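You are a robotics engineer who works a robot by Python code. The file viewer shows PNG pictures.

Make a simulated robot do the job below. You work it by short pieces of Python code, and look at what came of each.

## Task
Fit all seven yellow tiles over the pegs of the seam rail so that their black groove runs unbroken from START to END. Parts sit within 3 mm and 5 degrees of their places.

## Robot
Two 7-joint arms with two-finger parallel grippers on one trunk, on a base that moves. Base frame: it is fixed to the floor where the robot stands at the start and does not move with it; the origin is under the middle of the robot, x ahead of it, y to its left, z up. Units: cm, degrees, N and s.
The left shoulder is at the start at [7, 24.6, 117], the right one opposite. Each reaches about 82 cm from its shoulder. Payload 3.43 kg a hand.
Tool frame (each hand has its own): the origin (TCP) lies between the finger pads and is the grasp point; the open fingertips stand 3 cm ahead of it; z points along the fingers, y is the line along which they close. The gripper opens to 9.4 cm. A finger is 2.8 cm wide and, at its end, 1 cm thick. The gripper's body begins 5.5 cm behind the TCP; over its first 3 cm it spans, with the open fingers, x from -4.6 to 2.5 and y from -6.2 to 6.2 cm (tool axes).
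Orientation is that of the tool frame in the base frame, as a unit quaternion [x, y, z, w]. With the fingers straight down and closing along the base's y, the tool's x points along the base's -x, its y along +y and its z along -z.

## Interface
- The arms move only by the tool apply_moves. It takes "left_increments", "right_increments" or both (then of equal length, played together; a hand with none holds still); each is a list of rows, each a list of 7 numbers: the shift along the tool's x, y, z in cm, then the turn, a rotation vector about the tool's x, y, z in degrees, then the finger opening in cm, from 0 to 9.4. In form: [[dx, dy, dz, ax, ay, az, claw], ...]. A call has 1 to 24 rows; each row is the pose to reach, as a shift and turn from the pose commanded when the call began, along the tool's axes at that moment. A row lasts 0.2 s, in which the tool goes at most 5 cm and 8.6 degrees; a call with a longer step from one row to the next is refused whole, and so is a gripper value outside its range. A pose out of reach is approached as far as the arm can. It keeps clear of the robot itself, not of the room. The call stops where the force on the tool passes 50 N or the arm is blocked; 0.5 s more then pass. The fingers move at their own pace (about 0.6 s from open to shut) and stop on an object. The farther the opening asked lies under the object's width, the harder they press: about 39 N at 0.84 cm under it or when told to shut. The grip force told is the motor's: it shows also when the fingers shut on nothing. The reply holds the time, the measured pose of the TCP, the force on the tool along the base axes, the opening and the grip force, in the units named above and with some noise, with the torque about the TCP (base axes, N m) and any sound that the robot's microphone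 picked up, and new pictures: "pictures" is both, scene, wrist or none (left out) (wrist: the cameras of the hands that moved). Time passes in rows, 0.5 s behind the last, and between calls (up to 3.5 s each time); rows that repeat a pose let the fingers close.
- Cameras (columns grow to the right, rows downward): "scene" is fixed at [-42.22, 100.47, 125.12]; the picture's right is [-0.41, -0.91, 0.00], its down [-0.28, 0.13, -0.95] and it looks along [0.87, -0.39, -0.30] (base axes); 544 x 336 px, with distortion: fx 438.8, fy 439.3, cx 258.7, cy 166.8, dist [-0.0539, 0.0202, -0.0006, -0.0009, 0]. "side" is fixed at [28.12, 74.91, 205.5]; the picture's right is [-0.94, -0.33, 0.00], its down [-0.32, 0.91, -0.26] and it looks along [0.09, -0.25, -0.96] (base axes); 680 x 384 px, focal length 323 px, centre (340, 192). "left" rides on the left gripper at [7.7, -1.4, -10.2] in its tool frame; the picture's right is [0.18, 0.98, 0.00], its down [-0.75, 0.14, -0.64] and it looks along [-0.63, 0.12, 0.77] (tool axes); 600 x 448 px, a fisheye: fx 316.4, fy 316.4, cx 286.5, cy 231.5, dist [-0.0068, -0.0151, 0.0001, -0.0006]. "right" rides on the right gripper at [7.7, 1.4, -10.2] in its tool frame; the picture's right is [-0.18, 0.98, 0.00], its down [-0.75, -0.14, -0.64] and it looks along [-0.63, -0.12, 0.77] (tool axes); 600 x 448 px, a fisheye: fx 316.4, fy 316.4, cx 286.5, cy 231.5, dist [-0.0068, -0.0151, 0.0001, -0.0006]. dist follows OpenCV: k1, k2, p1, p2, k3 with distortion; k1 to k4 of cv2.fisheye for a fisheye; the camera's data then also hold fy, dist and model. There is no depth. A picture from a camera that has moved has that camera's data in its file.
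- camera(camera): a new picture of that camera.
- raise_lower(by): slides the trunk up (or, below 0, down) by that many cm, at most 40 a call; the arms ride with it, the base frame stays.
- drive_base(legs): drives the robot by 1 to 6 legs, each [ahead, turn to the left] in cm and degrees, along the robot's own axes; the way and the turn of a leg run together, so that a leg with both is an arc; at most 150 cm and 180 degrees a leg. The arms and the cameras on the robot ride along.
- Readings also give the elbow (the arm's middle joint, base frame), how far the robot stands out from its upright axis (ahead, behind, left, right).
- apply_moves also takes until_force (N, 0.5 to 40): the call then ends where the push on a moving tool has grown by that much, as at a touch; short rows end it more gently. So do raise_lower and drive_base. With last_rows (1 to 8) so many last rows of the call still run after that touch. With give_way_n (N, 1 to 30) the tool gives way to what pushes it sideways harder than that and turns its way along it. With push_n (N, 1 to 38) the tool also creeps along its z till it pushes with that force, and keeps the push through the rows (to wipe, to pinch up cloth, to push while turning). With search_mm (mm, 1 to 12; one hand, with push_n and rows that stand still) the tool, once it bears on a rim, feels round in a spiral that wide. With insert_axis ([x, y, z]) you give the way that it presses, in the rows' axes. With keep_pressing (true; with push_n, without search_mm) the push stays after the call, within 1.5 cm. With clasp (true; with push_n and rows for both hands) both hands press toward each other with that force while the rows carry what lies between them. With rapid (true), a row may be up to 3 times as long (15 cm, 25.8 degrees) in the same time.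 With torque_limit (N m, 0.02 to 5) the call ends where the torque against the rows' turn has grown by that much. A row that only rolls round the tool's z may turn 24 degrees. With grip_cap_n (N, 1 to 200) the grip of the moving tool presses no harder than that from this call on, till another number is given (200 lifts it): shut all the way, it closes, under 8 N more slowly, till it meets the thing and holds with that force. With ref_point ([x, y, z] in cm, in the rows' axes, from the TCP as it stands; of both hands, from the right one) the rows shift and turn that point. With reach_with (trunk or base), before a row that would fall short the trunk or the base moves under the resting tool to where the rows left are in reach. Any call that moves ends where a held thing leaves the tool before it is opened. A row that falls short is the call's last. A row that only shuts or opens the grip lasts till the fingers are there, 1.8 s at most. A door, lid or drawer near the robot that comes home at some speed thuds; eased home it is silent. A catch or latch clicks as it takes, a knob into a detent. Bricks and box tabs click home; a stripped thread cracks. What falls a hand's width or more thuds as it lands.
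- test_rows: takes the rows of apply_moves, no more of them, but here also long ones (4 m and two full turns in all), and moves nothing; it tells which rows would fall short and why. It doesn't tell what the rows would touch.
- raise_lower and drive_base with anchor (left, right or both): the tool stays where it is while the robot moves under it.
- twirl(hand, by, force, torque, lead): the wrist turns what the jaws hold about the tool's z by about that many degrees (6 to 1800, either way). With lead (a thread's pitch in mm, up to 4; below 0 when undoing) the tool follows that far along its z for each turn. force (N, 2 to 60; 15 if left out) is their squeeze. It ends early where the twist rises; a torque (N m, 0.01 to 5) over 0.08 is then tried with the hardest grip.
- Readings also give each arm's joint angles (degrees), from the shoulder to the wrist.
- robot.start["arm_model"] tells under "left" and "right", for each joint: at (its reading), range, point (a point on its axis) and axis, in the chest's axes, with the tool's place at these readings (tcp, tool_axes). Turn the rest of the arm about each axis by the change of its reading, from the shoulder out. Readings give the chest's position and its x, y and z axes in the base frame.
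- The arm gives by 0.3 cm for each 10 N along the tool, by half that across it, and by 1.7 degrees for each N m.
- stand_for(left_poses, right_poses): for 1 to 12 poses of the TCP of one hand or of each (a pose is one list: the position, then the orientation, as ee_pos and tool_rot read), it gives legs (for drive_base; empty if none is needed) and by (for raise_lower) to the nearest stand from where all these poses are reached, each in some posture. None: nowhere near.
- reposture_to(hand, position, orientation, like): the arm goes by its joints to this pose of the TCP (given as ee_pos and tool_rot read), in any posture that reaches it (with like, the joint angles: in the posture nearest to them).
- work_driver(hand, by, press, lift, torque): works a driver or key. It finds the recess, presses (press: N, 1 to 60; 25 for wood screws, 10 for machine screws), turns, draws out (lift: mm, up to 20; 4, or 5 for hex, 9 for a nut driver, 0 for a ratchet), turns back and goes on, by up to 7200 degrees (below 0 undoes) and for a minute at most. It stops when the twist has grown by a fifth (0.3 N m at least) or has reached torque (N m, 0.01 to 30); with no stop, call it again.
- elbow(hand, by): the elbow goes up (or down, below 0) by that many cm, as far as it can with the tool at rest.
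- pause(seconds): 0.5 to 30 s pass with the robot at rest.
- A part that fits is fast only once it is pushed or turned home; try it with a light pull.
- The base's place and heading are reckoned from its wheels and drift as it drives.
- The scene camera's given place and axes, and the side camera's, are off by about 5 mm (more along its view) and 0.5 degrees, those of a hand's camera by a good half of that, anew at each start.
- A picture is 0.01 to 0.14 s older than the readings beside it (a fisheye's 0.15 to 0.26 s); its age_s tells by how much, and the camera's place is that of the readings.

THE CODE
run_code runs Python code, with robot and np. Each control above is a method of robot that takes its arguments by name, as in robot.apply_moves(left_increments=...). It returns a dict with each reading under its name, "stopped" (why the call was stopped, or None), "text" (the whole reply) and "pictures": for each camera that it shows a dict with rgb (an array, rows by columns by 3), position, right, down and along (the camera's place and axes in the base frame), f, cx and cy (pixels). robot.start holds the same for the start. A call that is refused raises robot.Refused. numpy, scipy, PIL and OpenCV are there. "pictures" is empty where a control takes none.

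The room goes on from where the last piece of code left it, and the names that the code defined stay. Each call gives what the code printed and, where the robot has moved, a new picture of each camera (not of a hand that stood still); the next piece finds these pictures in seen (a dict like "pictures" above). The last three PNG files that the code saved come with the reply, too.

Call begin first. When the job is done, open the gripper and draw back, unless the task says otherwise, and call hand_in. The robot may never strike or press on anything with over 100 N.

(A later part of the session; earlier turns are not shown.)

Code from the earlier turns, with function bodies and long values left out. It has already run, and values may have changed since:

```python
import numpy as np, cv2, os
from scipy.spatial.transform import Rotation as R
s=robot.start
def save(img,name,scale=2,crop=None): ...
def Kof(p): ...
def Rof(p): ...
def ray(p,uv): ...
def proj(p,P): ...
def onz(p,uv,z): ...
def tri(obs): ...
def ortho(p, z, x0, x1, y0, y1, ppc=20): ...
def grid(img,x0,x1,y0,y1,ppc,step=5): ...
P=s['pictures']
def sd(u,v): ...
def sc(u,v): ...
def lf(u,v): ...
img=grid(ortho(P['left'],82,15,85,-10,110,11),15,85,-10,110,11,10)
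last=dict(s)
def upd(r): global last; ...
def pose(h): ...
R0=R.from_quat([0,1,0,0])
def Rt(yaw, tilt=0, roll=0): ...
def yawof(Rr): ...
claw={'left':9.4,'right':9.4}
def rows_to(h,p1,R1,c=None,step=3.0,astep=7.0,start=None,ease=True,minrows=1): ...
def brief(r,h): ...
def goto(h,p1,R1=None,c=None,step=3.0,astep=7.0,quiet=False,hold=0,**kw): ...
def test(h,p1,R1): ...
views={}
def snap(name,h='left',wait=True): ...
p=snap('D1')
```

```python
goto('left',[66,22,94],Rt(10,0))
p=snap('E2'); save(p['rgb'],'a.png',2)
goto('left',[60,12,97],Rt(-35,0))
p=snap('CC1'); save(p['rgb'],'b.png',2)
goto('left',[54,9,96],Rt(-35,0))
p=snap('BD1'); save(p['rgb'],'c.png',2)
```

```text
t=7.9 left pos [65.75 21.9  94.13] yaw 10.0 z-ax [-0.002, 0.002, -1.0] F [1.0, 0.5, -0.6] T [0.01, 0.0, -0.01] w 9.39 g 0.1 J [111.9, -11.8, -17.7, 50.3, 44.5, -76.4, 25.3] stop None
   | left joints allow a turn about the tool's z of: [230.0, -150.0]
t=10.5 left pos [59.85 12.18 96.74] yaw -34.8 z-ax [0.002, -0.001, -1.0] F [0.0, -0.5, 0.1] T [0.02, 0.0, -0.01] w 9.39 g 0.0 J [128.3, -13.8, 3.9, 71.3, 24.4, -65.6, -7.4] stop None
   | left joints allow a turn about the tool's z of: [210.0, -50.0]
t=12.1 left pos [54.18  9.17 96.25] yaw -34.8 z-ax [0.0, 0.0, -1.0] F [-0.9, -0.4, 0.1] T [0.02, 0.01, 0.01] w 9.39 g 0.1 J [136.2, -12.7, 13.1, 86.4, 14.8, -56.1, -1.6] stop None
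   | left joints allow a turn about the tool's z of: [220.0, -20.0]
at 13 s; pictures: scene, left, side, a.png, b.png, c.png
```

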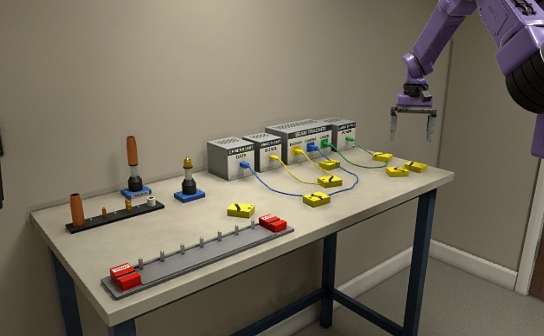

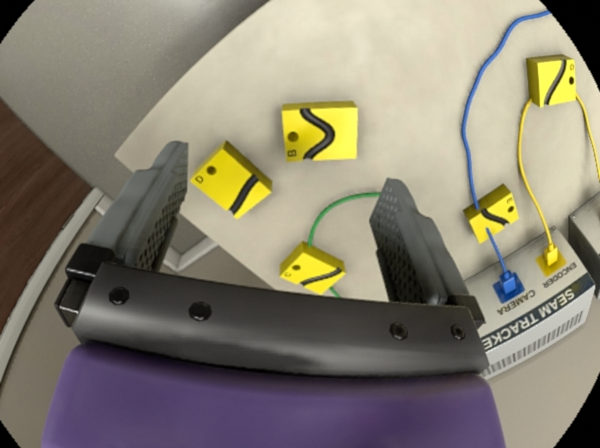

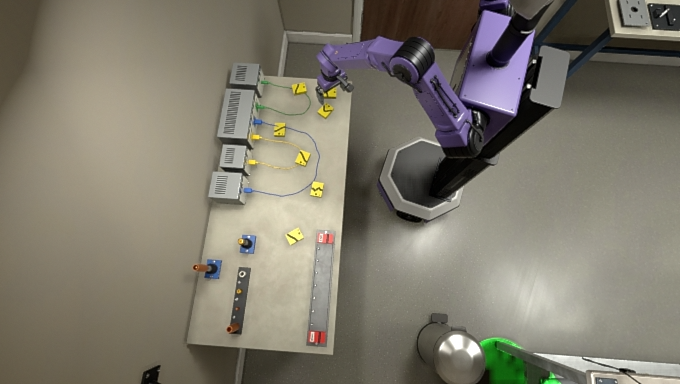

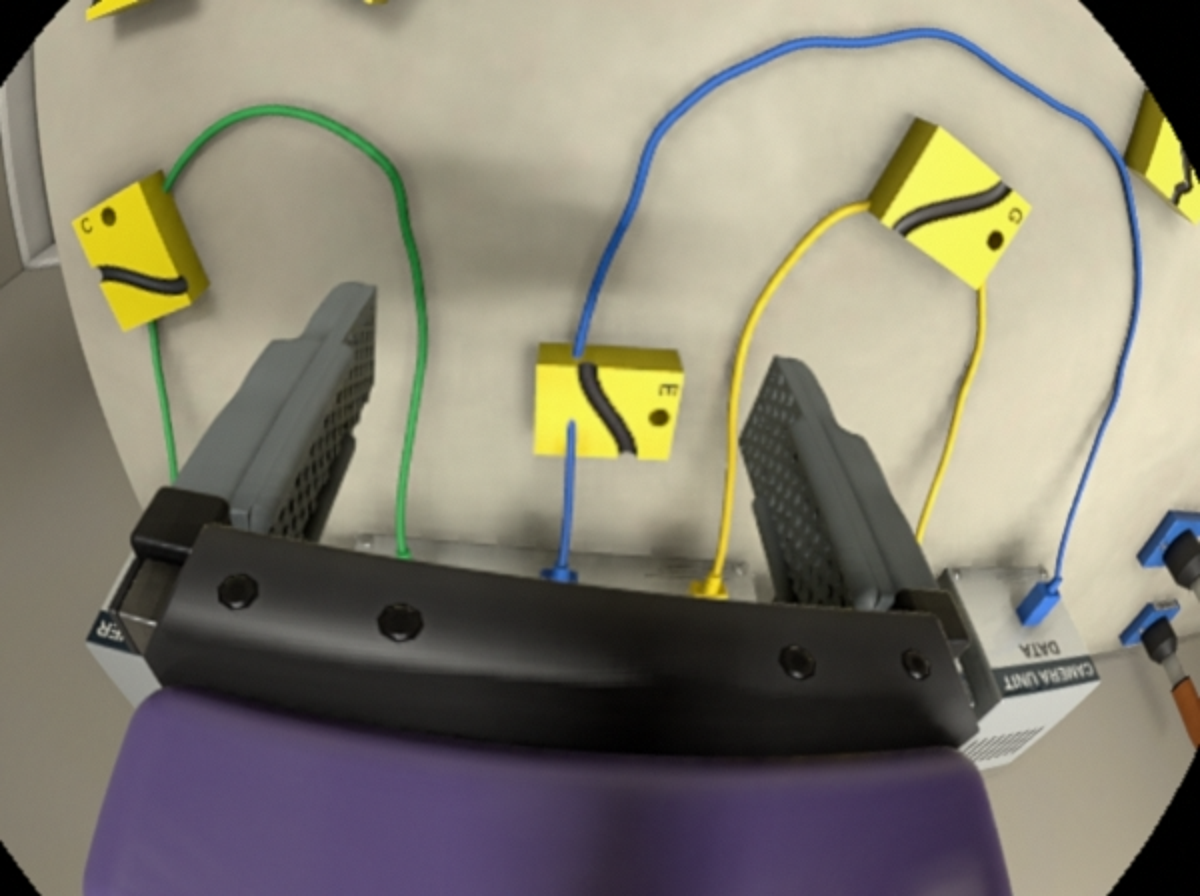

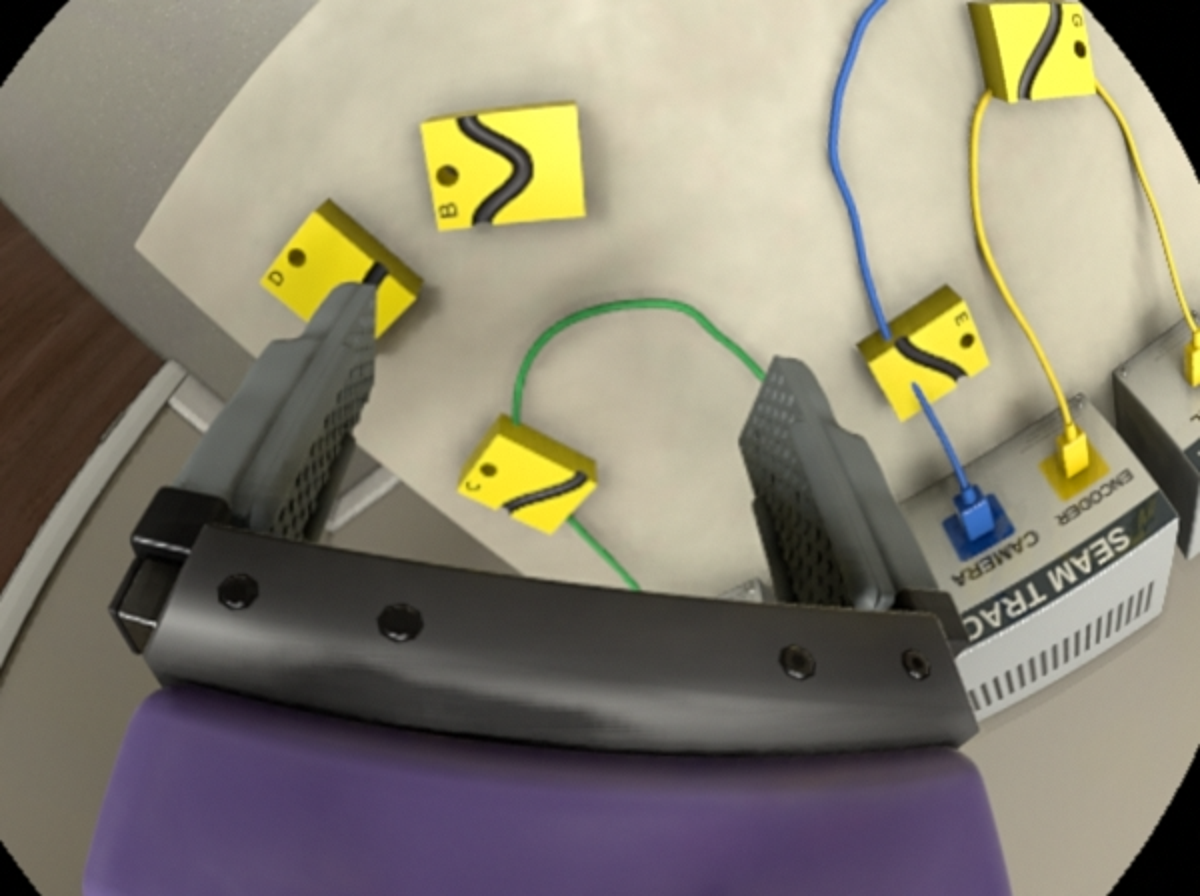

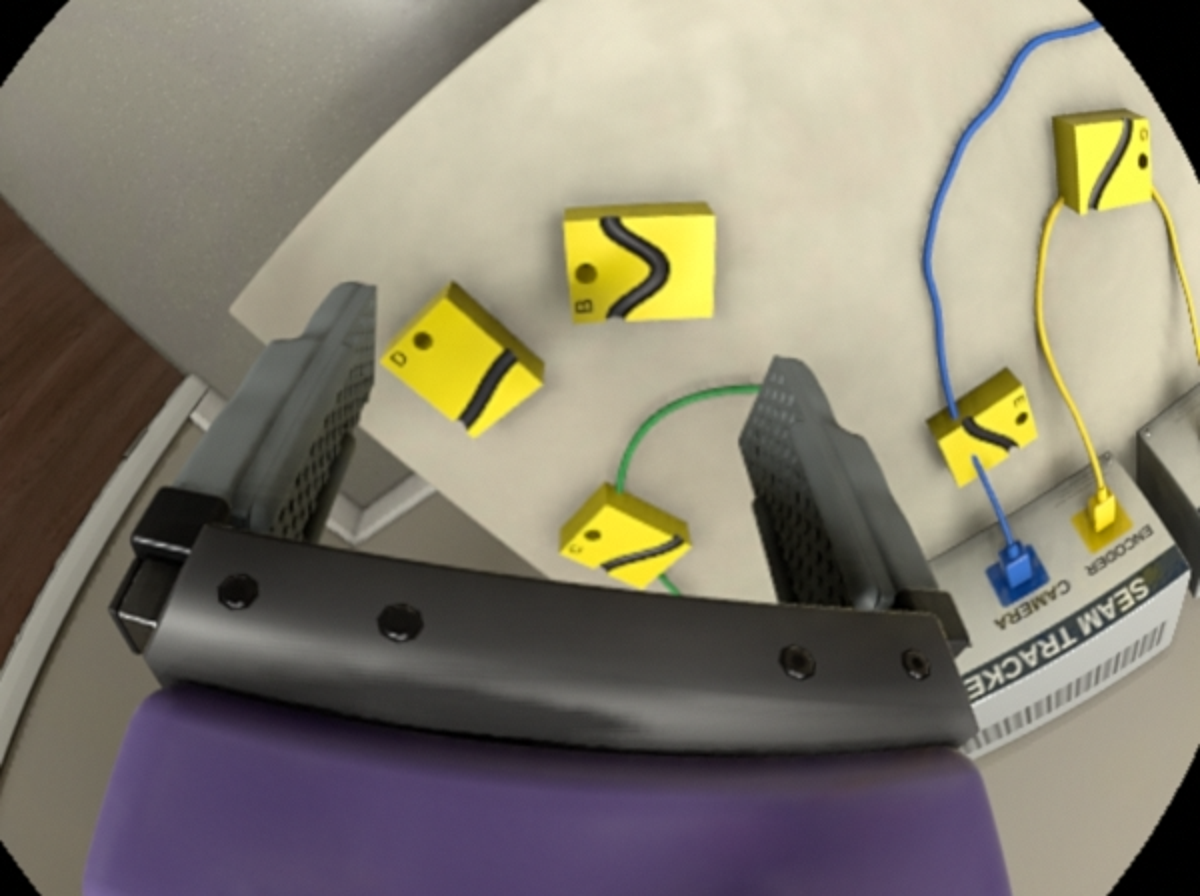

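```python
for i in range(6):
    r=robot.camera(camera='left'); p=r['pictures']['left']
    print(r.get('t'),r.get('left_ee_pos'),r.get('left_tool_rot'),p['position'],np.round(p['along'],4).tolist())
print(r['text'])
goto('left',[56,6,98],Rt(-10,0))
p=snap('BD2')
goto('left',[50,30,98],Rt(20,0))
p=snap('G2')
goto('left',[47,58,97],Rt(45,0))
p=snap('A1'); save(p['rgb'],'a.png',2)
goto('left',[38,66,97],Rt(45,0))
p=snap('R1'); save(p['rgb'],'b.png',2)
```

```text
None None None [ 46.85  12.29 106.19] [0.5865, -0.2664, -0.765]
None None None [ 46.85  12.29 106.19] [0.5865, -0.2664, -0.765]
None None None [ 46.85  12.29 106.19] [0.5865, -0.2664, -0.765]
None None None [ 46.85  12.29 106.19] [0.5865, -0.2664, -0.765]
None None None [ 46.85  12.29 106.19] [0.5865, -0.2664, -0.765]
None None None [ 46.85  12.29 106.19] [0.5865, -0.2664, -0.765]
taken
t=13.9 left pos [56.15  5.82 97.99] yaw -10.2 z-ax [-0.0, -0.002, -1.0] F [-0.6, 0.2, 0.0] T [-0.01, -0.02, -0.02] w 9.39 g 0.0 J [132.7, -13.5, 16.5, 76.9, 13.2, -63.8, 30.4] stop None
   | left joints allow a turn about the tool's z of: [250.0, -20.0]
t=16.9 left pos [50.03 29.99 98.04] yaw 19.8 z-ax [0.003, -0.004, -1.0] F [-0.2, -0.9, 0.1] T [-0.01, -0.01, 0.0] w 9.39 g 0.0 J [146.9, 5.3, -5.0, 104.1, 10.6, -49.2, 27.3] stop None
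   | left joints allow a turn about the tool's z of: [260.0, -120.0]
t=20.0 left pos [46.62 58.17 96.9 ] yaw 45.3 z-ax [-0.006, 0.004, -1.0] F [-0.5, 0.1, -0.6] T [-0.02, -0.02, -0.04] w 9.39 g 0.0 J [140.0, 30.3, -27.7, 79.3, 12.8, -61.1, 23.8] stop None
   | left joints allow a turn about the tool's z of: [240.0, -170.0]
t=22.1 left pos [38.16 65.86 96.77] yaw 45.0 z-ax [0.003, -0.001, -1.0] F [0.7, -0.3, 0.3] T [0.0, 0.02, -0.04] w 9.39 g 0.0 J [150.1, 40.0, -39.1, 80.3, 8.0, -60.9, 13.4] stop None
   | left joints allow a turn about the tool's z of: [210.0, -180.0]
at 23 s; pictures: scene, left, side, a.png, b.png
```

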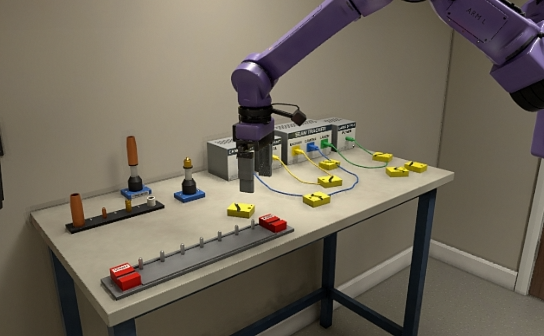

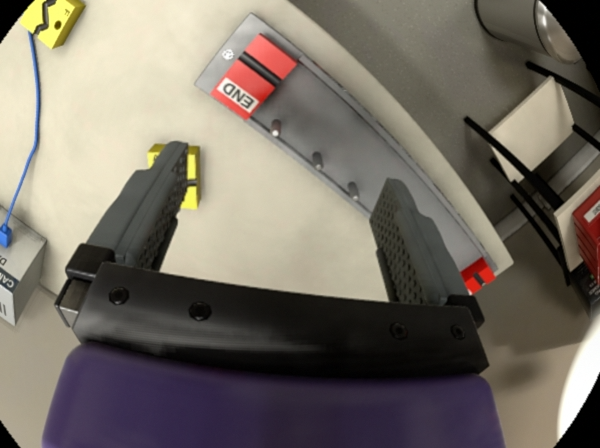

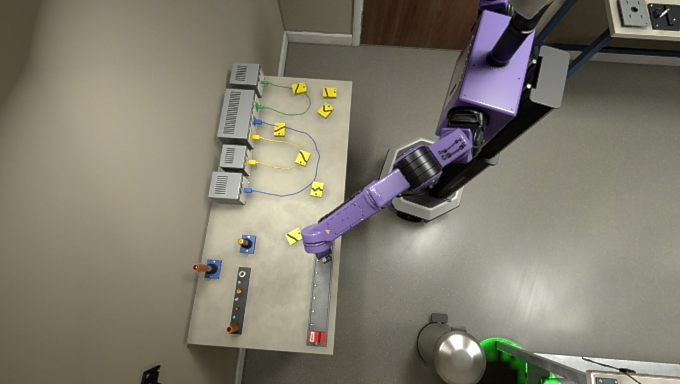

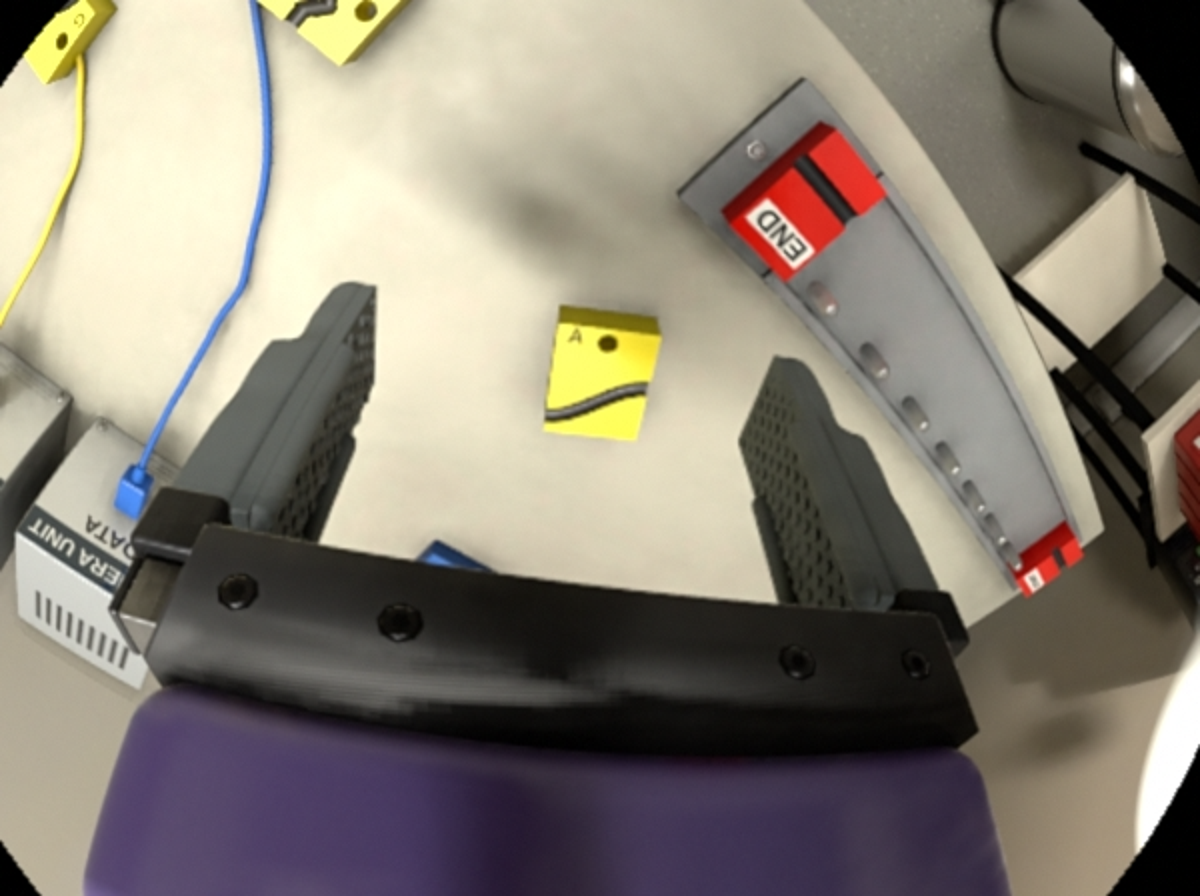

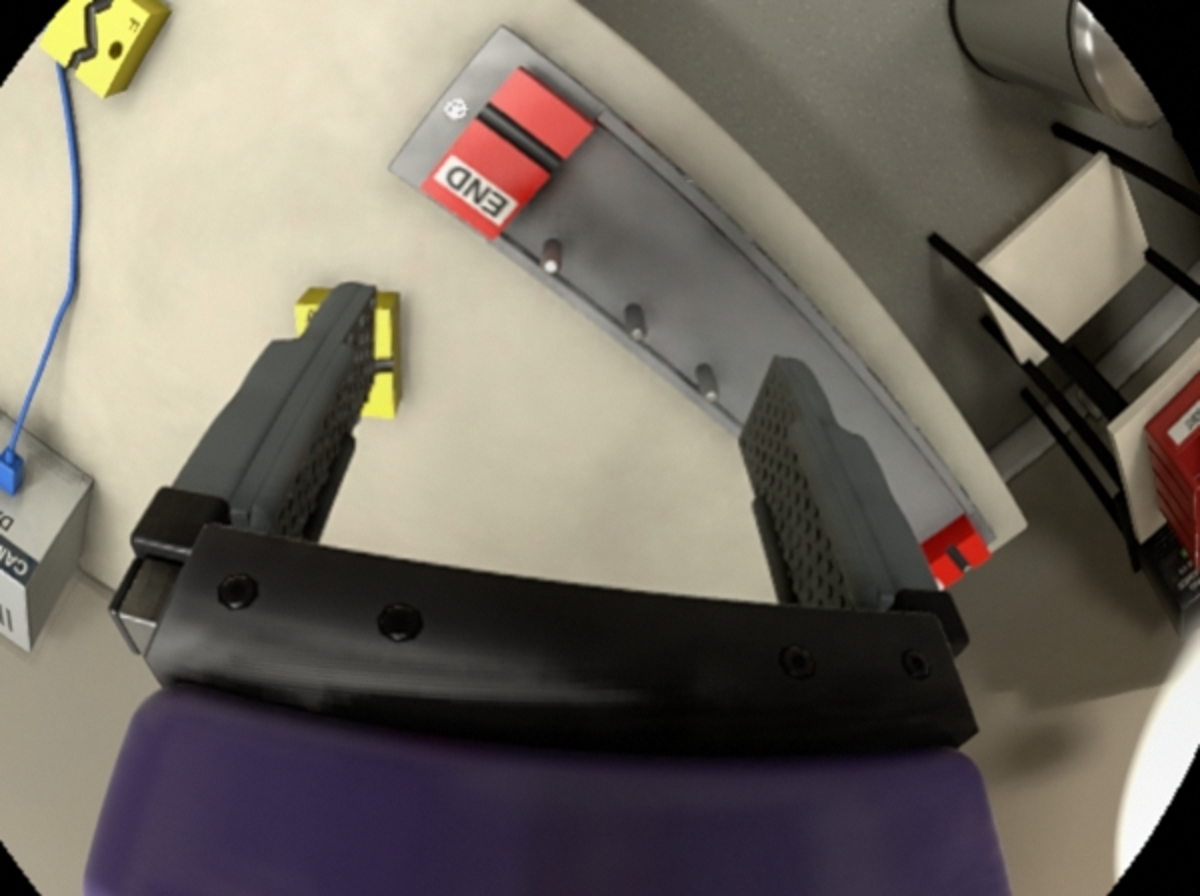

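```python
for i in range(6):
    r=upd(robot.pause(seconds=0.5)); print(r['left_ee_pos'],r['left_tool_rot'],r['left_joint angles'],r['robot x, y, heading'],r['chest position'])
def h2(u,v): return ((u+.5)/2-.5,(v+.5)/2-.5)
holes={'F':{'B1':(655,308),'C1':(937,172),'D1':(1119,66),'A1':(365,10),'R1':(115,49)},
'G':{'B1':(392,463),'C1':(633,329),'D1':(897,161),'E2':(995,240),'CC1':(1080,49),'BD1':(1143,161),'A1':(62,41)},
'E':{'C1':(412,515),'D1':(622,376),'E2':(659,417),'CC1':(967,341),'BD1':(1021,418)},
'C':{'C1':(54,430),'D1':(139,280),'E2':(108,216),'CC1':(488,470),'BD1':(593,535)},
'B':{'C1':(68,226),'CC1':(447,176),'BD1':(586,273)},
'D':{'D1':(98,17),'CC1':(297,258),'BD1':(423,341)},
'A':{'B1':(961,395),'C1':(1140,299),'A1':(607,343)}}
for k,d in holes.items():
    X,e=tri([(views[v],h2(*uv)) for v,uv in d.items()]); print(k,X,np.round(e,2))
```

```text
[38.19, 65.86, 96.76] [-0.381, 0.924, -0.003, 0.0] [150.2, 40.1, -39.0, 80.3, 7.9, -60.9, 13.2] [-0.14, -0.03, 0.0] [0.02, 0.01, 117.1]
[38.19, 65.86, 96.76] [-0.381, 0.924, -0.003, 0.0] [150.2, 40.1, -39.0, 80.3, 7.9, -60.9, 13.2] [-0.14, -0.03, 0.0] [0.02, 0.02, 117.1]
[38.19, 65.86, 96.76] [-0.381, 0.924, -0.003, 0.0] [150.2, 40.1, -39.0, 80.3, 7.9, -60.9, 13.2] [-0.14, -0.03, 0.0] [0.02, 0.02, 117.1]
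[38.18, 65.86, 96.76] [-0.381, 0.924, -0.003, 0.0] [150.2, 40.1, -39.0, 80.3, 7.9, -60.9, 13.2] [-0.14, -0.03, 0.0] [0.02, 0.02, 117.1]
[38.18, 65.86, 96.76] [-0.381, 0.924, -0.003, 0.0] [150.2, 40.1, -39.0, 80.3, 7.9, -60.9, 13.2] [-0.14, -0.03, 0.0] [0.02, 0.02, 117.1]
[38.18, 65.86, 96.76] [-0.381, 0.924, -0.003, 0.0] [150.2, 40.1, -39.0, 80.3, 7.9, -60.9, 13.2] [-0.14, -0.03, 0.0] [0.02, 0.02, 117.1]
F [47.55 46.6  84.03] [0.13 0.18 0.29 0.12 0.18]
G [57.96 36.16 83.93] [0.2  0.19 0.09 0.09 0.12 0.13 0.19]
E [71.03 27.44 83.6 ] [0.06 0.06 0.03 0.07 0.07]
C [69.03  3.3  83.57] [0.03 0.08 0.1  0.02 0.03]
B [55.7   8.75 83.58] [0.03 0.02 0.03]
D [55.6   1.44 83.56] [0.02 0.02 0.03]
A [48.14 62.78 84.28] [0.11 0.14 0.04]
at 26 s; pictures: scene, side
```

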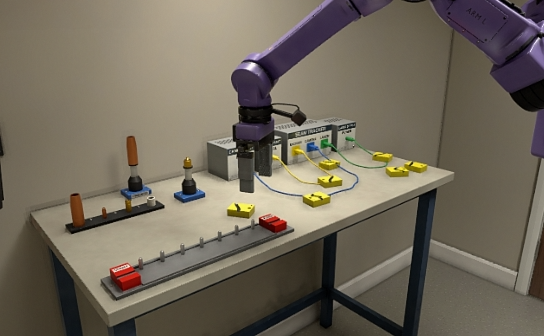

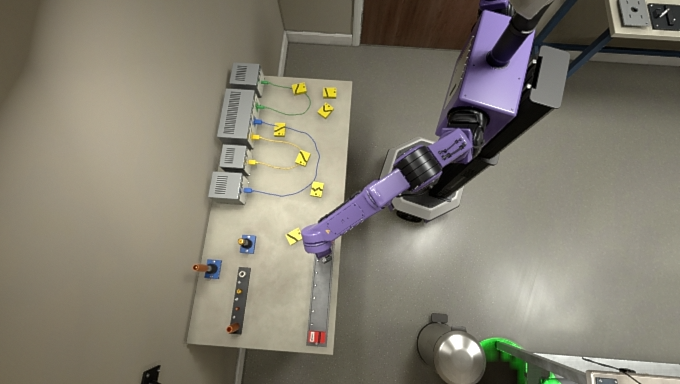

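```python
def rect(p,c,hd,z,a=4.0,b=4.0,ppc=40):
    # picture up = heading hd; centre c
    H=int(2*a*ppc);W=int(2*b*ppc)
    up=np.array([np.cos(np.radians(hd)),np.sin(np.radians(hd))]); rt=np.array([up[1],-up[0]])
    A,B=np.meshgrid(a-(np.arange(H)+.5)/ppc,(np.arange(W)+.5)/ppc-b,indexing='ij')
    XY=np.array(c[:2])+A[...,None]*up+B[...,None]*rt
    uv=proj(p,np.c_[XY.reshape(-1,2),np.full(H*W,z)])
    return cv2.remap(p['rgb'],uv[:,0].reshape(H,W).astype(np.float32),uv[:,1].reshape(H,W).astype(np.float32),cv2.INTER_CUBIC)
corn={'F':('B1',[(678,260),(668,352),(533,349),(535,253)]),
'G':('C1',[(662,286),(636,374),(509,349),(528,260)]),
'E':('E2',[(684,371),(668,461),(534,454),(536,363)]),
'C':('E2',[(73,221),(141,181),(186,305),(124,330)]),
'B':('BD1',[(573,323),(564,221),(715,214),(714,316)]),
'D':('BD1',[(381,358),(446,297),(541,378),(473,436)]),
'A':('A1',[(557,322),(660,335),(636,440),(544,432)])}
tiles={};ims=[]
for k in 'ABCDEFG':
    v,cs=corn[k]; p=views[v]
    Q=onz(p,[h2(*c) for c in cs],83.7); c=Q.mean(0)
    d=(Q[0]+Q[1]-Q[2]-Q[3])/2; hd=np.degrees(np.arctan2(d[1],d[0]))
    print(k,c,round(hd,1),'sides',np.linalg.norm(Q-np.roll(Q,-1,0),axis=1))
    tiles[k]=[c[0],c[1],hd]
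    ims.append(rect(p,c,hd,83.7,3.6,2.8,40))
save(np.hstack(ims),'a.png',1)
```

```text
A [49.66 64.67 83.7 ] -131.0 sides [4.34 5.64 4.32 5.74]
B [56.38 10.82 83.7 ] -109.9 sides [4.3  5.58 4.32 5.66]
C [70.78  4.46 83.7 ] -150.1 sides [4.41 5.58 3.98 5.57]
D [57.42  2.25 83.7 ] -162.4 sides [4.15 5.3  4.42 5.53]
E [71.58 25.38 83.7 ] 107.1 sides [4.48 5.68 4.42 5.66]
F [47.89 44.47 83.7 ] 98.9 sides [4.24 5.74 4.36 5.61]
G [57.89 34.26 83.7 ] 88.4 sides [4.34 5.65 4.21 5.5 ]
at 26 s; pictures: a.png
```

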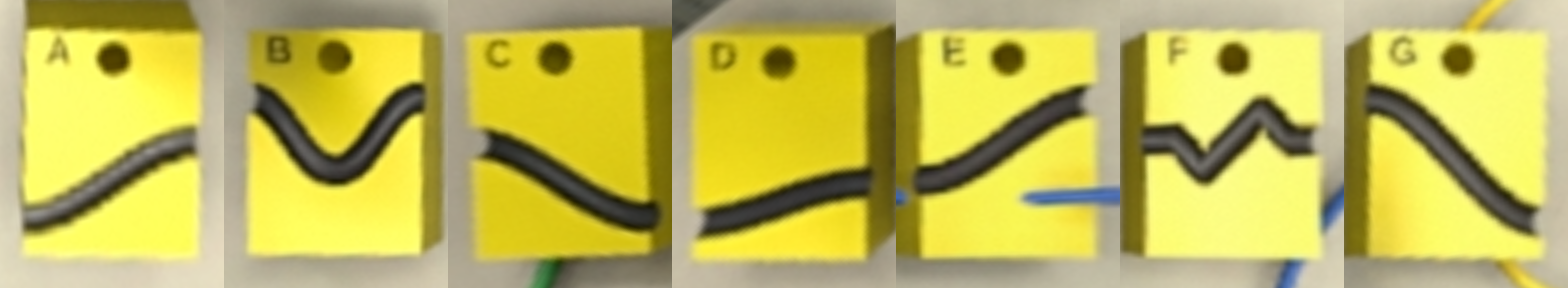

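```python
im=rect(views['R1'],[38.0,63.5],15.2,84.3,5,9,40)
im2=rect(views['A1'],[38.0,63.5],15.2,84.3,5,9,40)
save(np.vstack([im,im2]),'a.png',1.3)
def PS(x,y,z,yaw): return [float(x),float(y),float(z)]+[float(q) for q in Rt(yaw).as_quat()]
ps=[PS(t[0],t[1],85.5,t[2]+90 if k in 'ABCD' else t[2]-90) for k,t in tiles.items()]
ps+=[PS(31,92,86,105),PS(31,92,92,105),PS(38,66,86,105),PS(71,4,94,-60)]
r=robot.stand_for(left_poses=ps); print(r['text'])
```

```text
legs: [[0.0, 71.6], [23.72, 0.0], [0.0, -101.6]]
by: 0.0
at 26 s; pictures: scene, side, a.png
```

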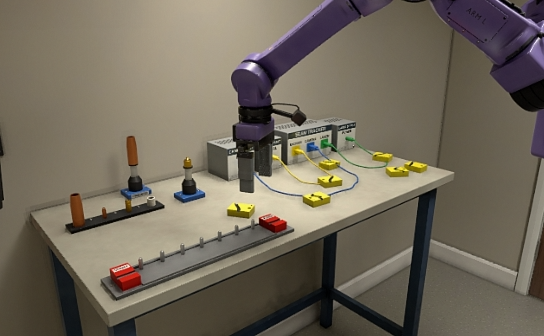

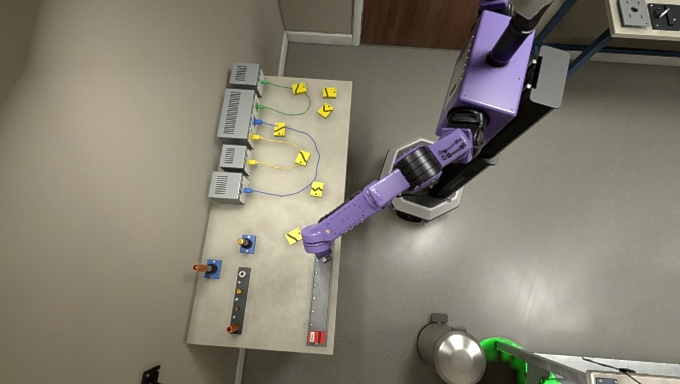

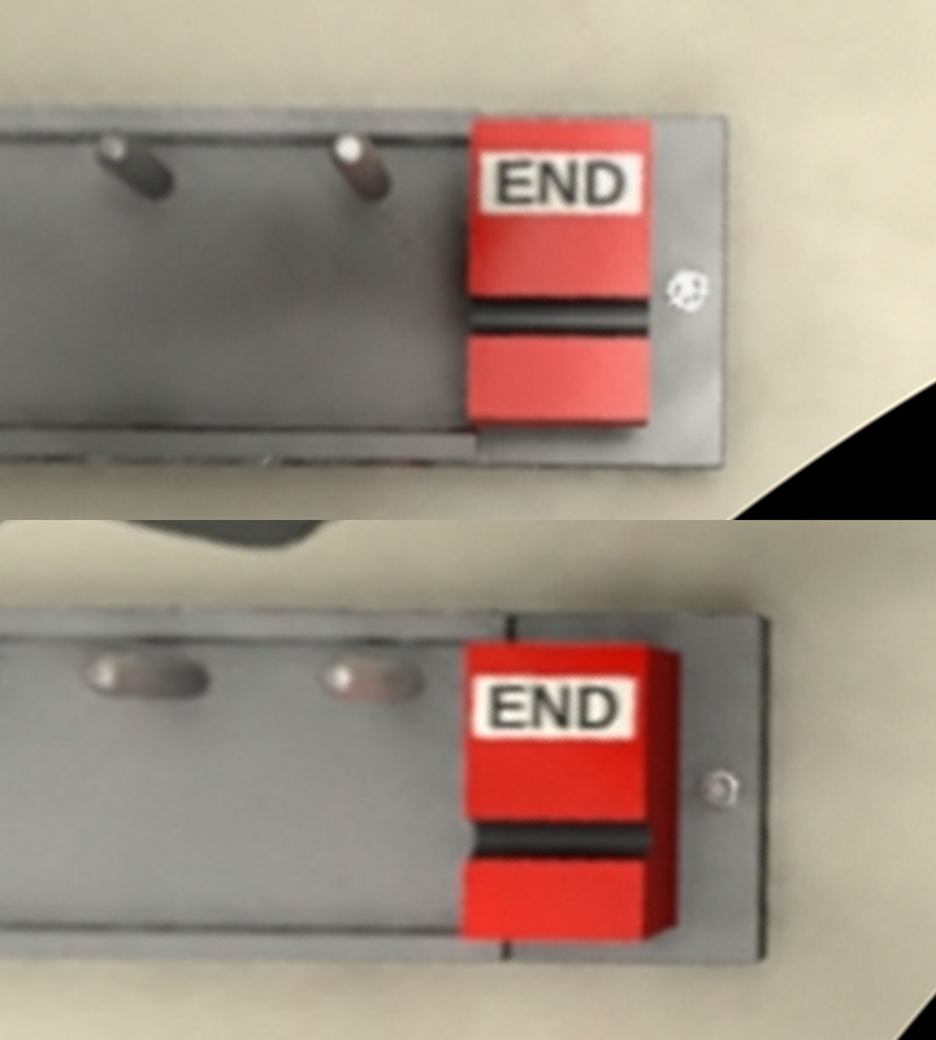

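```python
from scipy.optimize import least_squares
AM=s['arm_model']['left']
pt=np.array(AM['point']);ax=np.array(AM['axis']);ax/=np.linalg.norm(ax,axis=1)[:,None];q0=np.array(AM['at']);rg=np.array(AM['range'])
def rodr(a,t):
    Kx=np.array([[0,-a[2],a[1]],[a[2],0,-a[0]],[-a[1],a[0],0]]); return np.eye(3)+np.sin(t)*Kx+(1-np.cos(t))*Kx@Kx
def fk(q,full=False):
    Rm=np.eye(3);t=np.zeros(3);pts=[];axs=[]
    for i in range(7):
        pts.append(Rm@pt[i]+t);axs.append(Rm@ax[i])
        Ri=rodr(ax[i],np.radians(q[i]-q0[i])); t=t+Rm@(pt[i]-Ri@pt[i]); Rm=Rm@Ri
    p=Rm@np.array(AM['tcp'])+t; M=Rm@np.array(AM['tool_axes']).T
    return (p,M,np.array(pts),np.array(axs)) if full else (p,M)
p_,M_=fk(last['left_joint angles']); print(p_+last['chest position'],pose('left')[0],R.from_matrix(M_).as_quat())
def ik(p,M,qi,iters=60):
    q=np.array(qi,float); mid=rg.mean(1); half=(rg[:,1]-rg[:,0])/2
    for it in range(iters):
        pp,MM,pts,axs=fk(q,True)
        e=np.r_[p-pp,20*R.from_matrix(M@MM.T).as_rotvec()]
        J=np.vstack([np.cross(axs,pp-pts).T,20*axs.T])
        Ji=J.T@np.linalg.inv(J@J.T+0.5*np.eye(6))
        g=-0.15*((q-mid)/half)**7*(it<iters-10)
        dq=Ji@e+(np.eye(7)-Ji@J)@g
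        dq*=min(1,0.3/np.abs(dq).max()); q=np.clip(q+np.degrees(dq),rg[:,0],rg[:,1])
    return q,np.linalg.norm(e)
O=np.array([51,-6.]);nU=np.array([np.cos(np.radians(15.2)),np.sin(np.radians(15.2))]);nW=np.array([-nU[1],nU[0]])
targets={k:(t[0],t[1],85.5,t[2]+90 if k in 'ABCD' else t[2]-90) for k,t in tiles.items()}
targets['P1']=(31,92,86,105);targets['P1b']=(31,92,86,-75);targets['P7']=(38,66,86,105);targets['P5b']=(35.5,75,86,-75)
def evalstand(bx,by,hd,cz):
    Rb=R.from_euler('z',hd,degrees=True); print('stand',round(bx,1),round(by,1),hd,cz)
    for k,(x,y,z,yw) in targets.items():
        p=Rb.inv().apply(np.array([x-bx,y-by,z-cz])); M=(Rb.inv()*Rt(yw)).as_matrix()
        ad=np.degrees(np.arctan2(p[1]-24.6,p[0]-7)); j7=((yw-hd)-ad+180)%360-180
        q,e=ik(p,M,[135,max(ad*.7,-10),-20,80,10,-60,j7])
        print('  ',k,np.round(q).astype(int),round(e,2),'margin',round(np.min(np.minimum(q-rg[:,0],rg[:,1]-q))))
for (u,w,hd,cz) in [(-22,24,15,112),(-26,27,0,112),(-24,22,10,117)]:
    b=O+u*nU+w*nW; evalstand(b[0],b[1],hd,cz)
evalstand(7.5,22.5,-30,117)
```

```text
[38.09 65.79 96.87] [38.18 65.86 96.76] [-0.38  0.92 -0.    0.  ]
stand 23.5 11.4 15 112
   A [145  16 -28 115  17 -31 -87] 0.0 margin 25
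   B [121 -10  58 106 -48 -58  77] 0.0 margin 13
   C [ 91 -20  75  58 -54 -92  29] 0.0 margin 3
   D [100 -16  71  89 -55 -82  37] 0.0 margin 7
   E [122  -4  36  86 -24 -56  69] 0.0 margin 19
   F [154   0  -2 142   7 -14  -9] 0.0 margin 2
   G [146  -5  19 124 -10 -27  24] 0.0 margin 18
   P1 [134  50 -52  65  33 -63  31] 0.0 margin 36
   P1b [ 145   56  -48   65   14  -62 -140] 0.0 margin 25
   P7 [152  17 -45 128  30 -26  28] 0.0 margin 16
   P5b [ 157   32  -51  111    9  -34 -139] 0.0 margin 13
stand 18.8 13.2 0 112
   A [149  21 -43 120  26 -29 -97] 0.0 margin 21
   B [130  -6  44 108 -36 -46  69] 0.0 margin 17
   C [104 -10  55  62 -36 -77  22] 0.0 margin 13
   D [113  -9  58  91 -45 -67  31] 0.0 margin 14
   E [129  -2  18  91  -8 -47  58] 0.0 margin 21
   F [156   6 -15 144  10 -11 -12] 2.11 margin 0
   G [148  -2   6 128   2 -23  14] 0.0 margin 16
   P1 [134  55 -75  69  60 -67  18] 0.0 margin 36
   P1b [ 149   57  -76   69   41  -62 -156] 0.0 margin 16
   P7 [152  20 -62 131  49 -28  10] 0.0 margin 13
   P5b [ 163   34  -71  114   21  -33 -152] 0.0 margin 7
stand 22.1 8.9 10 117
   A [139  27 -30 109  12 -27 -89] 0.0 margin 31
   B [121  -9  46 108 -53 -46  74] 0.0 margin 14
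   C [ 93 -13  62  63 -51 -78  24] 0.0 margin 10
   D [101 -11  62  92 -60 -70  35] 0.0 margin 12
   E [120  -4  24  87 -18 -45  59] 0.0 margin 19
   F [142   8 -11 138   6  -4 -19] 0.0 margin 6
   G [137  -6   8 122   0 -17   7] 0.0 margin 17
   P1 [128  66 -43  50  26 -65  36] 0.0 margin 42
   P1b [ 139   70  -41   50   10  -65 -138] 0.0 margin 31
   P7 [149  31 -48 120  23 -20  28] 0.0 margin 21
   P5b [ 155   45  -54  103    5  -32 -139] 0.0 margin 15
stand 7.5 22.5 -30 117
   A [ 152   38  -66  121   46  -22 -115] 0.0 margin 18
   B [128  -4  13 101  -9 -33  45] 0.0 margin 19
   C [105  -3  12  51   4 -64   1] 0.0 margin 20
   D [118  -4  24  82 -17 -48   9] 0.0 margin 19
   E [123   9  -7  86  13 -42  45] 0.0 margin 32
   F [149  24 -34 143   1   1  -4] 0.0 margin 1
   G [139  12 -15 124   9 -16   8] 0.0 margin 20
   P1 [124  77 -94  75  95 -75   8] 0.0 margin 46
   P1b [ 124   77  -93   75   95  -75 -172] 0.06 margin 0
   P7 [141  37 -79 133  93 -37 -17] 0.0 margin 11
   P5b [ 170   46 -103  117   48  -27 -172] 3.11 margin 0
at 26 s; pictures: none, as the robot has not moved
```

```python
def uw(p): p=np.array(p)[...,:2]-O; return np.stack([p@nU,p@nW],-1)
print('leg foot',onz(P['right'],[(378,27)],0),uw(onz(P['right'],[(378,27)],0)))
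q=onz(P['right'],[(225,212),(163,113)],0);print('wall',q,uw(q))
q=onz(P['side'],[(287,44),(355,46),(440,325),(420,218),(378,178)],0);print('wall/bin',q,uw(q))
goto('left',[40,58,106],Rt(30,0))
goto('left',[42,34,108],Rt(0,0))
goto('right',[38,-36,112],Rt(0,0))
```

```text
leg foot [[54.24 -2.83  0.  ]] [[3.96 2.21]]
wall [[126.24 -80.07   0.  ]
 [ 72.18 -91.53   0.  ]] [[ 53.19 -91.21]
 [ -1.99 -88.09]]
wall/bin [[122.75 -74.11   0.  ]
 [ 73.75 -89.4    0.  ]
 [-36.34  79.46   0.  ]
 [ -7.81  21.24   0.  ]
 [ 25.95   4.36   0.  ]] [[ 51.38 -84.54]
 [  0.09 -86.45]
 [-61.88 105.37]
 [-49.62  41.7 ]
 [-21.45  16.56]]
t=27.3 left pos [ 40.09  57.78 106.29] yaw 30.1 z-ax [0.002, 0.001, -1.0] F [-0.1, -0.7, 0.5] T [0.01, -0.03, -0.02] w 9.39 g 0.0 J [161.4, 24.5, -38.0, 92.6, 10.7, -67.8, 9.1] stop None
   | left joints allow a turn about the tool's z of: [190.0, -190.0]
t=29.5 left pos [ 42.09  34.19 107.84] yaw -0.1 z-ax [-0.006, 0.0, -1.0] F [0.8, 0.0, -0.4] T [-0.01, 0.01, 0.01] w 9.39 g 0.1 J [169.7, 1.6, -15.5, 117.4, 18.0, -61.5, 0.1] stop None
   | left joints allow a turn about the tool's z of: [170.0, -90.0]
t=33.2 right pos [ 37.88 -36.28 111.81] yaw 0.0 z-ax [0.002, 0.0, -1.0] F [0.0, -0.5, -0.5] T [-0.02, 0.03, -0.02] w 9.4 g 0.1 J [152.0, 85.2, 51.1, 121.9, -22.7, -136.1, 88.6] stop None
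   | right joints allow a turn about the tool's z of: [80.0, -260.0]
at 33 s; pictures: scene, right, left, side
```

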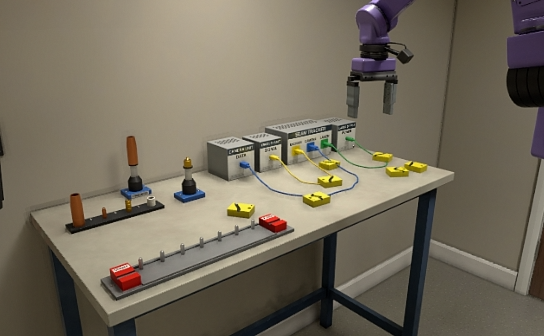

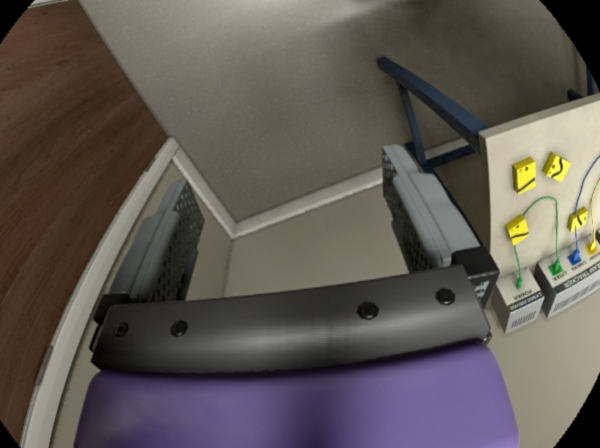

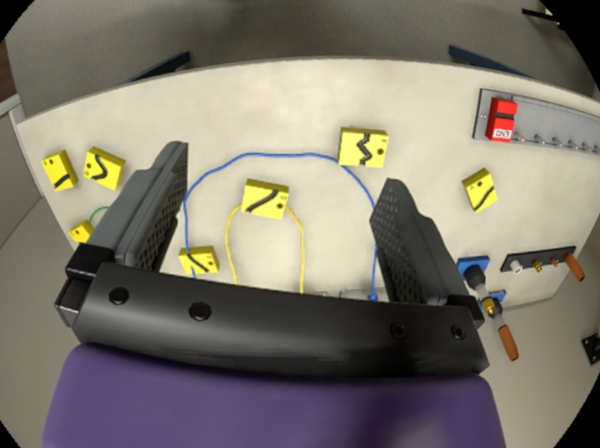

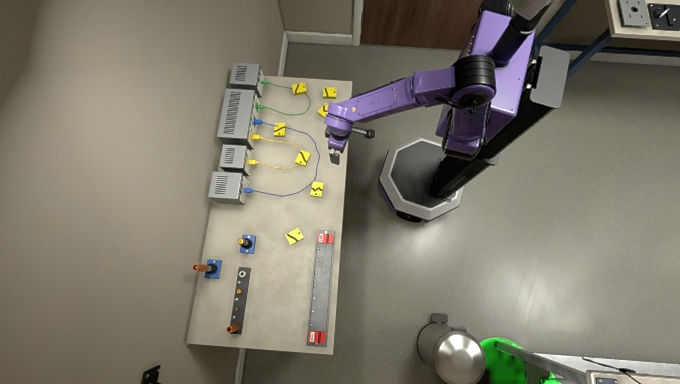

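```python
print(last['right_elbow'],last['stands out'])
r=upd(robot.drive_base(legs=[[0,28],[23.3,0],[0,-23]])); print(r['text'])
```

```text
[11.03, -53.0, 120.08] [47.4, 27.2, 40.4, 60.1]
t: 38.3
left_ee_pos: [59.61, 48.79, 107.84]
left_tool_rot: [-0.045, 0.999, -0.001, -0.002]
left_contact_force: [-0.2, -0.1, -0.7]
left_wrist_torque: [-0.02, -0.03, 0.02]
left_width: 9.39
left_finger_force: 0.0
left_joint angles: [169.4, 0.8, -16.0, 117.4, 19.3, -61.5, -1.0]
left_elbow: [33.65, 38.28, 144.89]
right_ee_pos: [61.83, -21.59, 111.74]
right_tool_rot: [-0.045, 0.999, -0.001, 0.0]
right_contact_force: [-0.2, 0.4, -0.3]
right_wrist_torque: [0.0, 0.0, 0.0]
right_width: 9.4
right_finger_force: 0.0
right_joint angles: [152.0, 85.2, 50.9, 121.8, -22.8, -136.0, 88.4]
right_elbow: [36.54, -40.78, 120.58]
trunk travel left (down, up): [-75.1, 8.9]
robot x, y, heading: [20.77, 11.14, 5.2]
stands out: [47.4, 27.2, 40.4, 60.1]
chest position: [20.94, 11.17, 117.12]
chest axes: [[0.996, 0.0889, -0.0001], [-0.0889, 0.996, -0.0002], [0.0001, 0.0002, 1.0]]
at 38 s; pictures: scene, right, left, side
```

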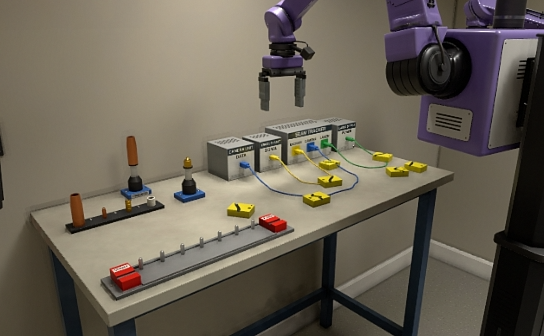

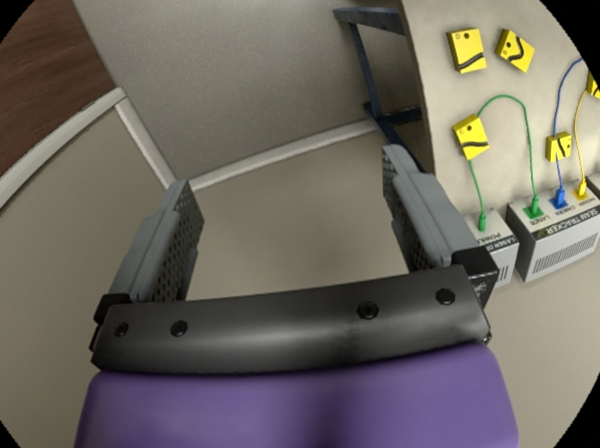

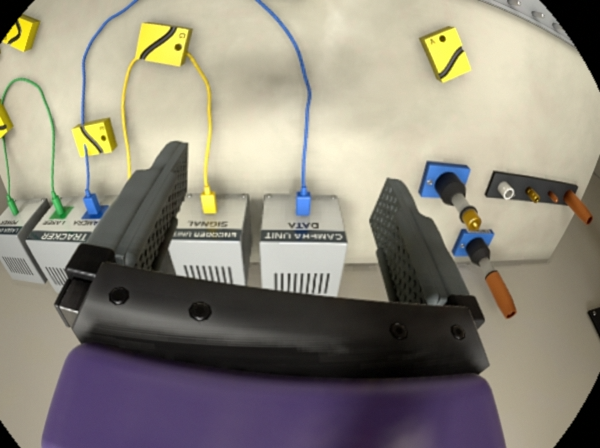

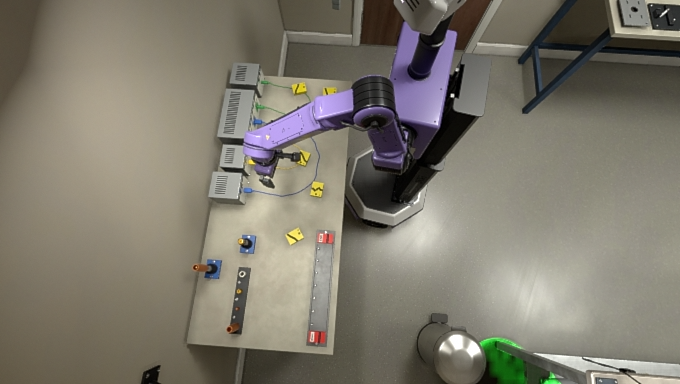

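```python
goto('left',[48,68,102],Rt(50,0))
p=snap('r0')
goto('left',[38,68,93],Rt(105,0))
p=snap('r1'); save(p['rgb'],'a.png',2)
goto('left',[34.5,80,93],Rt(105,0))
p=snap('r2')
goto('left',[31.3,92,93],Rt(105,0))
p=snap('r3'); save(p['rgb'],'b.png',2)
goto('left',[33,90,94],Rt(45,0))
p=snap('r4'); save(p['rgb'],'c.png',2)
```

```text
t=40.5 left pos [ 48.05  68.21 102.13] yaw 50.1 z-ax [0.0, 0.004, -1.0] F [-0.3, -0.6, -0.1] T [-0.06, -0.02, 0.03] w 9.39 g 0.1 J [157.8, 9.8, -51.4, 113.9, 29.8, -53.2, -3.2] stop None
   | left joints allow a turn about the tool's z of: [180.0, -190.0]
t=43.2 left pos [38.01 67.94 92.87] yaw 104.7 z-ax [-0.005, -0.004, -1.0] F [-0.1, -0.1, -0.1] T [-0.02, 0.01, 0.0] w 9.39 g 0.1 J [150.4, 18.2, -60.7, 124.6, 44.9, -35.4, 15.8] stop None
   | left joints allow a turn about the tool's z of: [220.0, -170.0]
t=45.3 left pos [34.58 79.9  93.07] yaw 105.1 z-ax [0.006, 0.001, -1.0] F [0.1, -0.8, 0.2] T [-0.02, 0.01, -0.01] w 9.39 g 0.0 J [146.3, 34.1, -68.7, 99.7, 44.5, -48.9, 17.0] stop None
   | left joints allow a turn about the tool's z of: [210.0, -160.0]
t=47.4 left pos [31.41 91.91 92.98] yaw 105.3 z-ax [-0.003, 0.002, -1.0] F [-0.1, 0.0, 0.0] T [0.05, -0.01, 0.03] w 9.39 g 0.1 J [141.0, 54.7, -68.7, 63.7, 43.1, -67.6, 27.7] stop None
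   | left joints allow a turn about the tool's z of: [210.0, -150.0]
t=50.2 left pos [32.86 90.03 93.93] yaw 44.9 z-ax [0.003, 0.003, -1.0] F [0.3, -0.2, 0.8] T [-0.01, 0.02, -0.01] w 9.39 g 0.0 J [153.1, 52.1, -68.2, 70.7, 28.5, -62.6, -26.9] stop None
   | left joints allow a turn about the tool's z of: [150.0, -210.0]
at 51 s; pictures: scene, left, side, a.png, b.png, c.png
```

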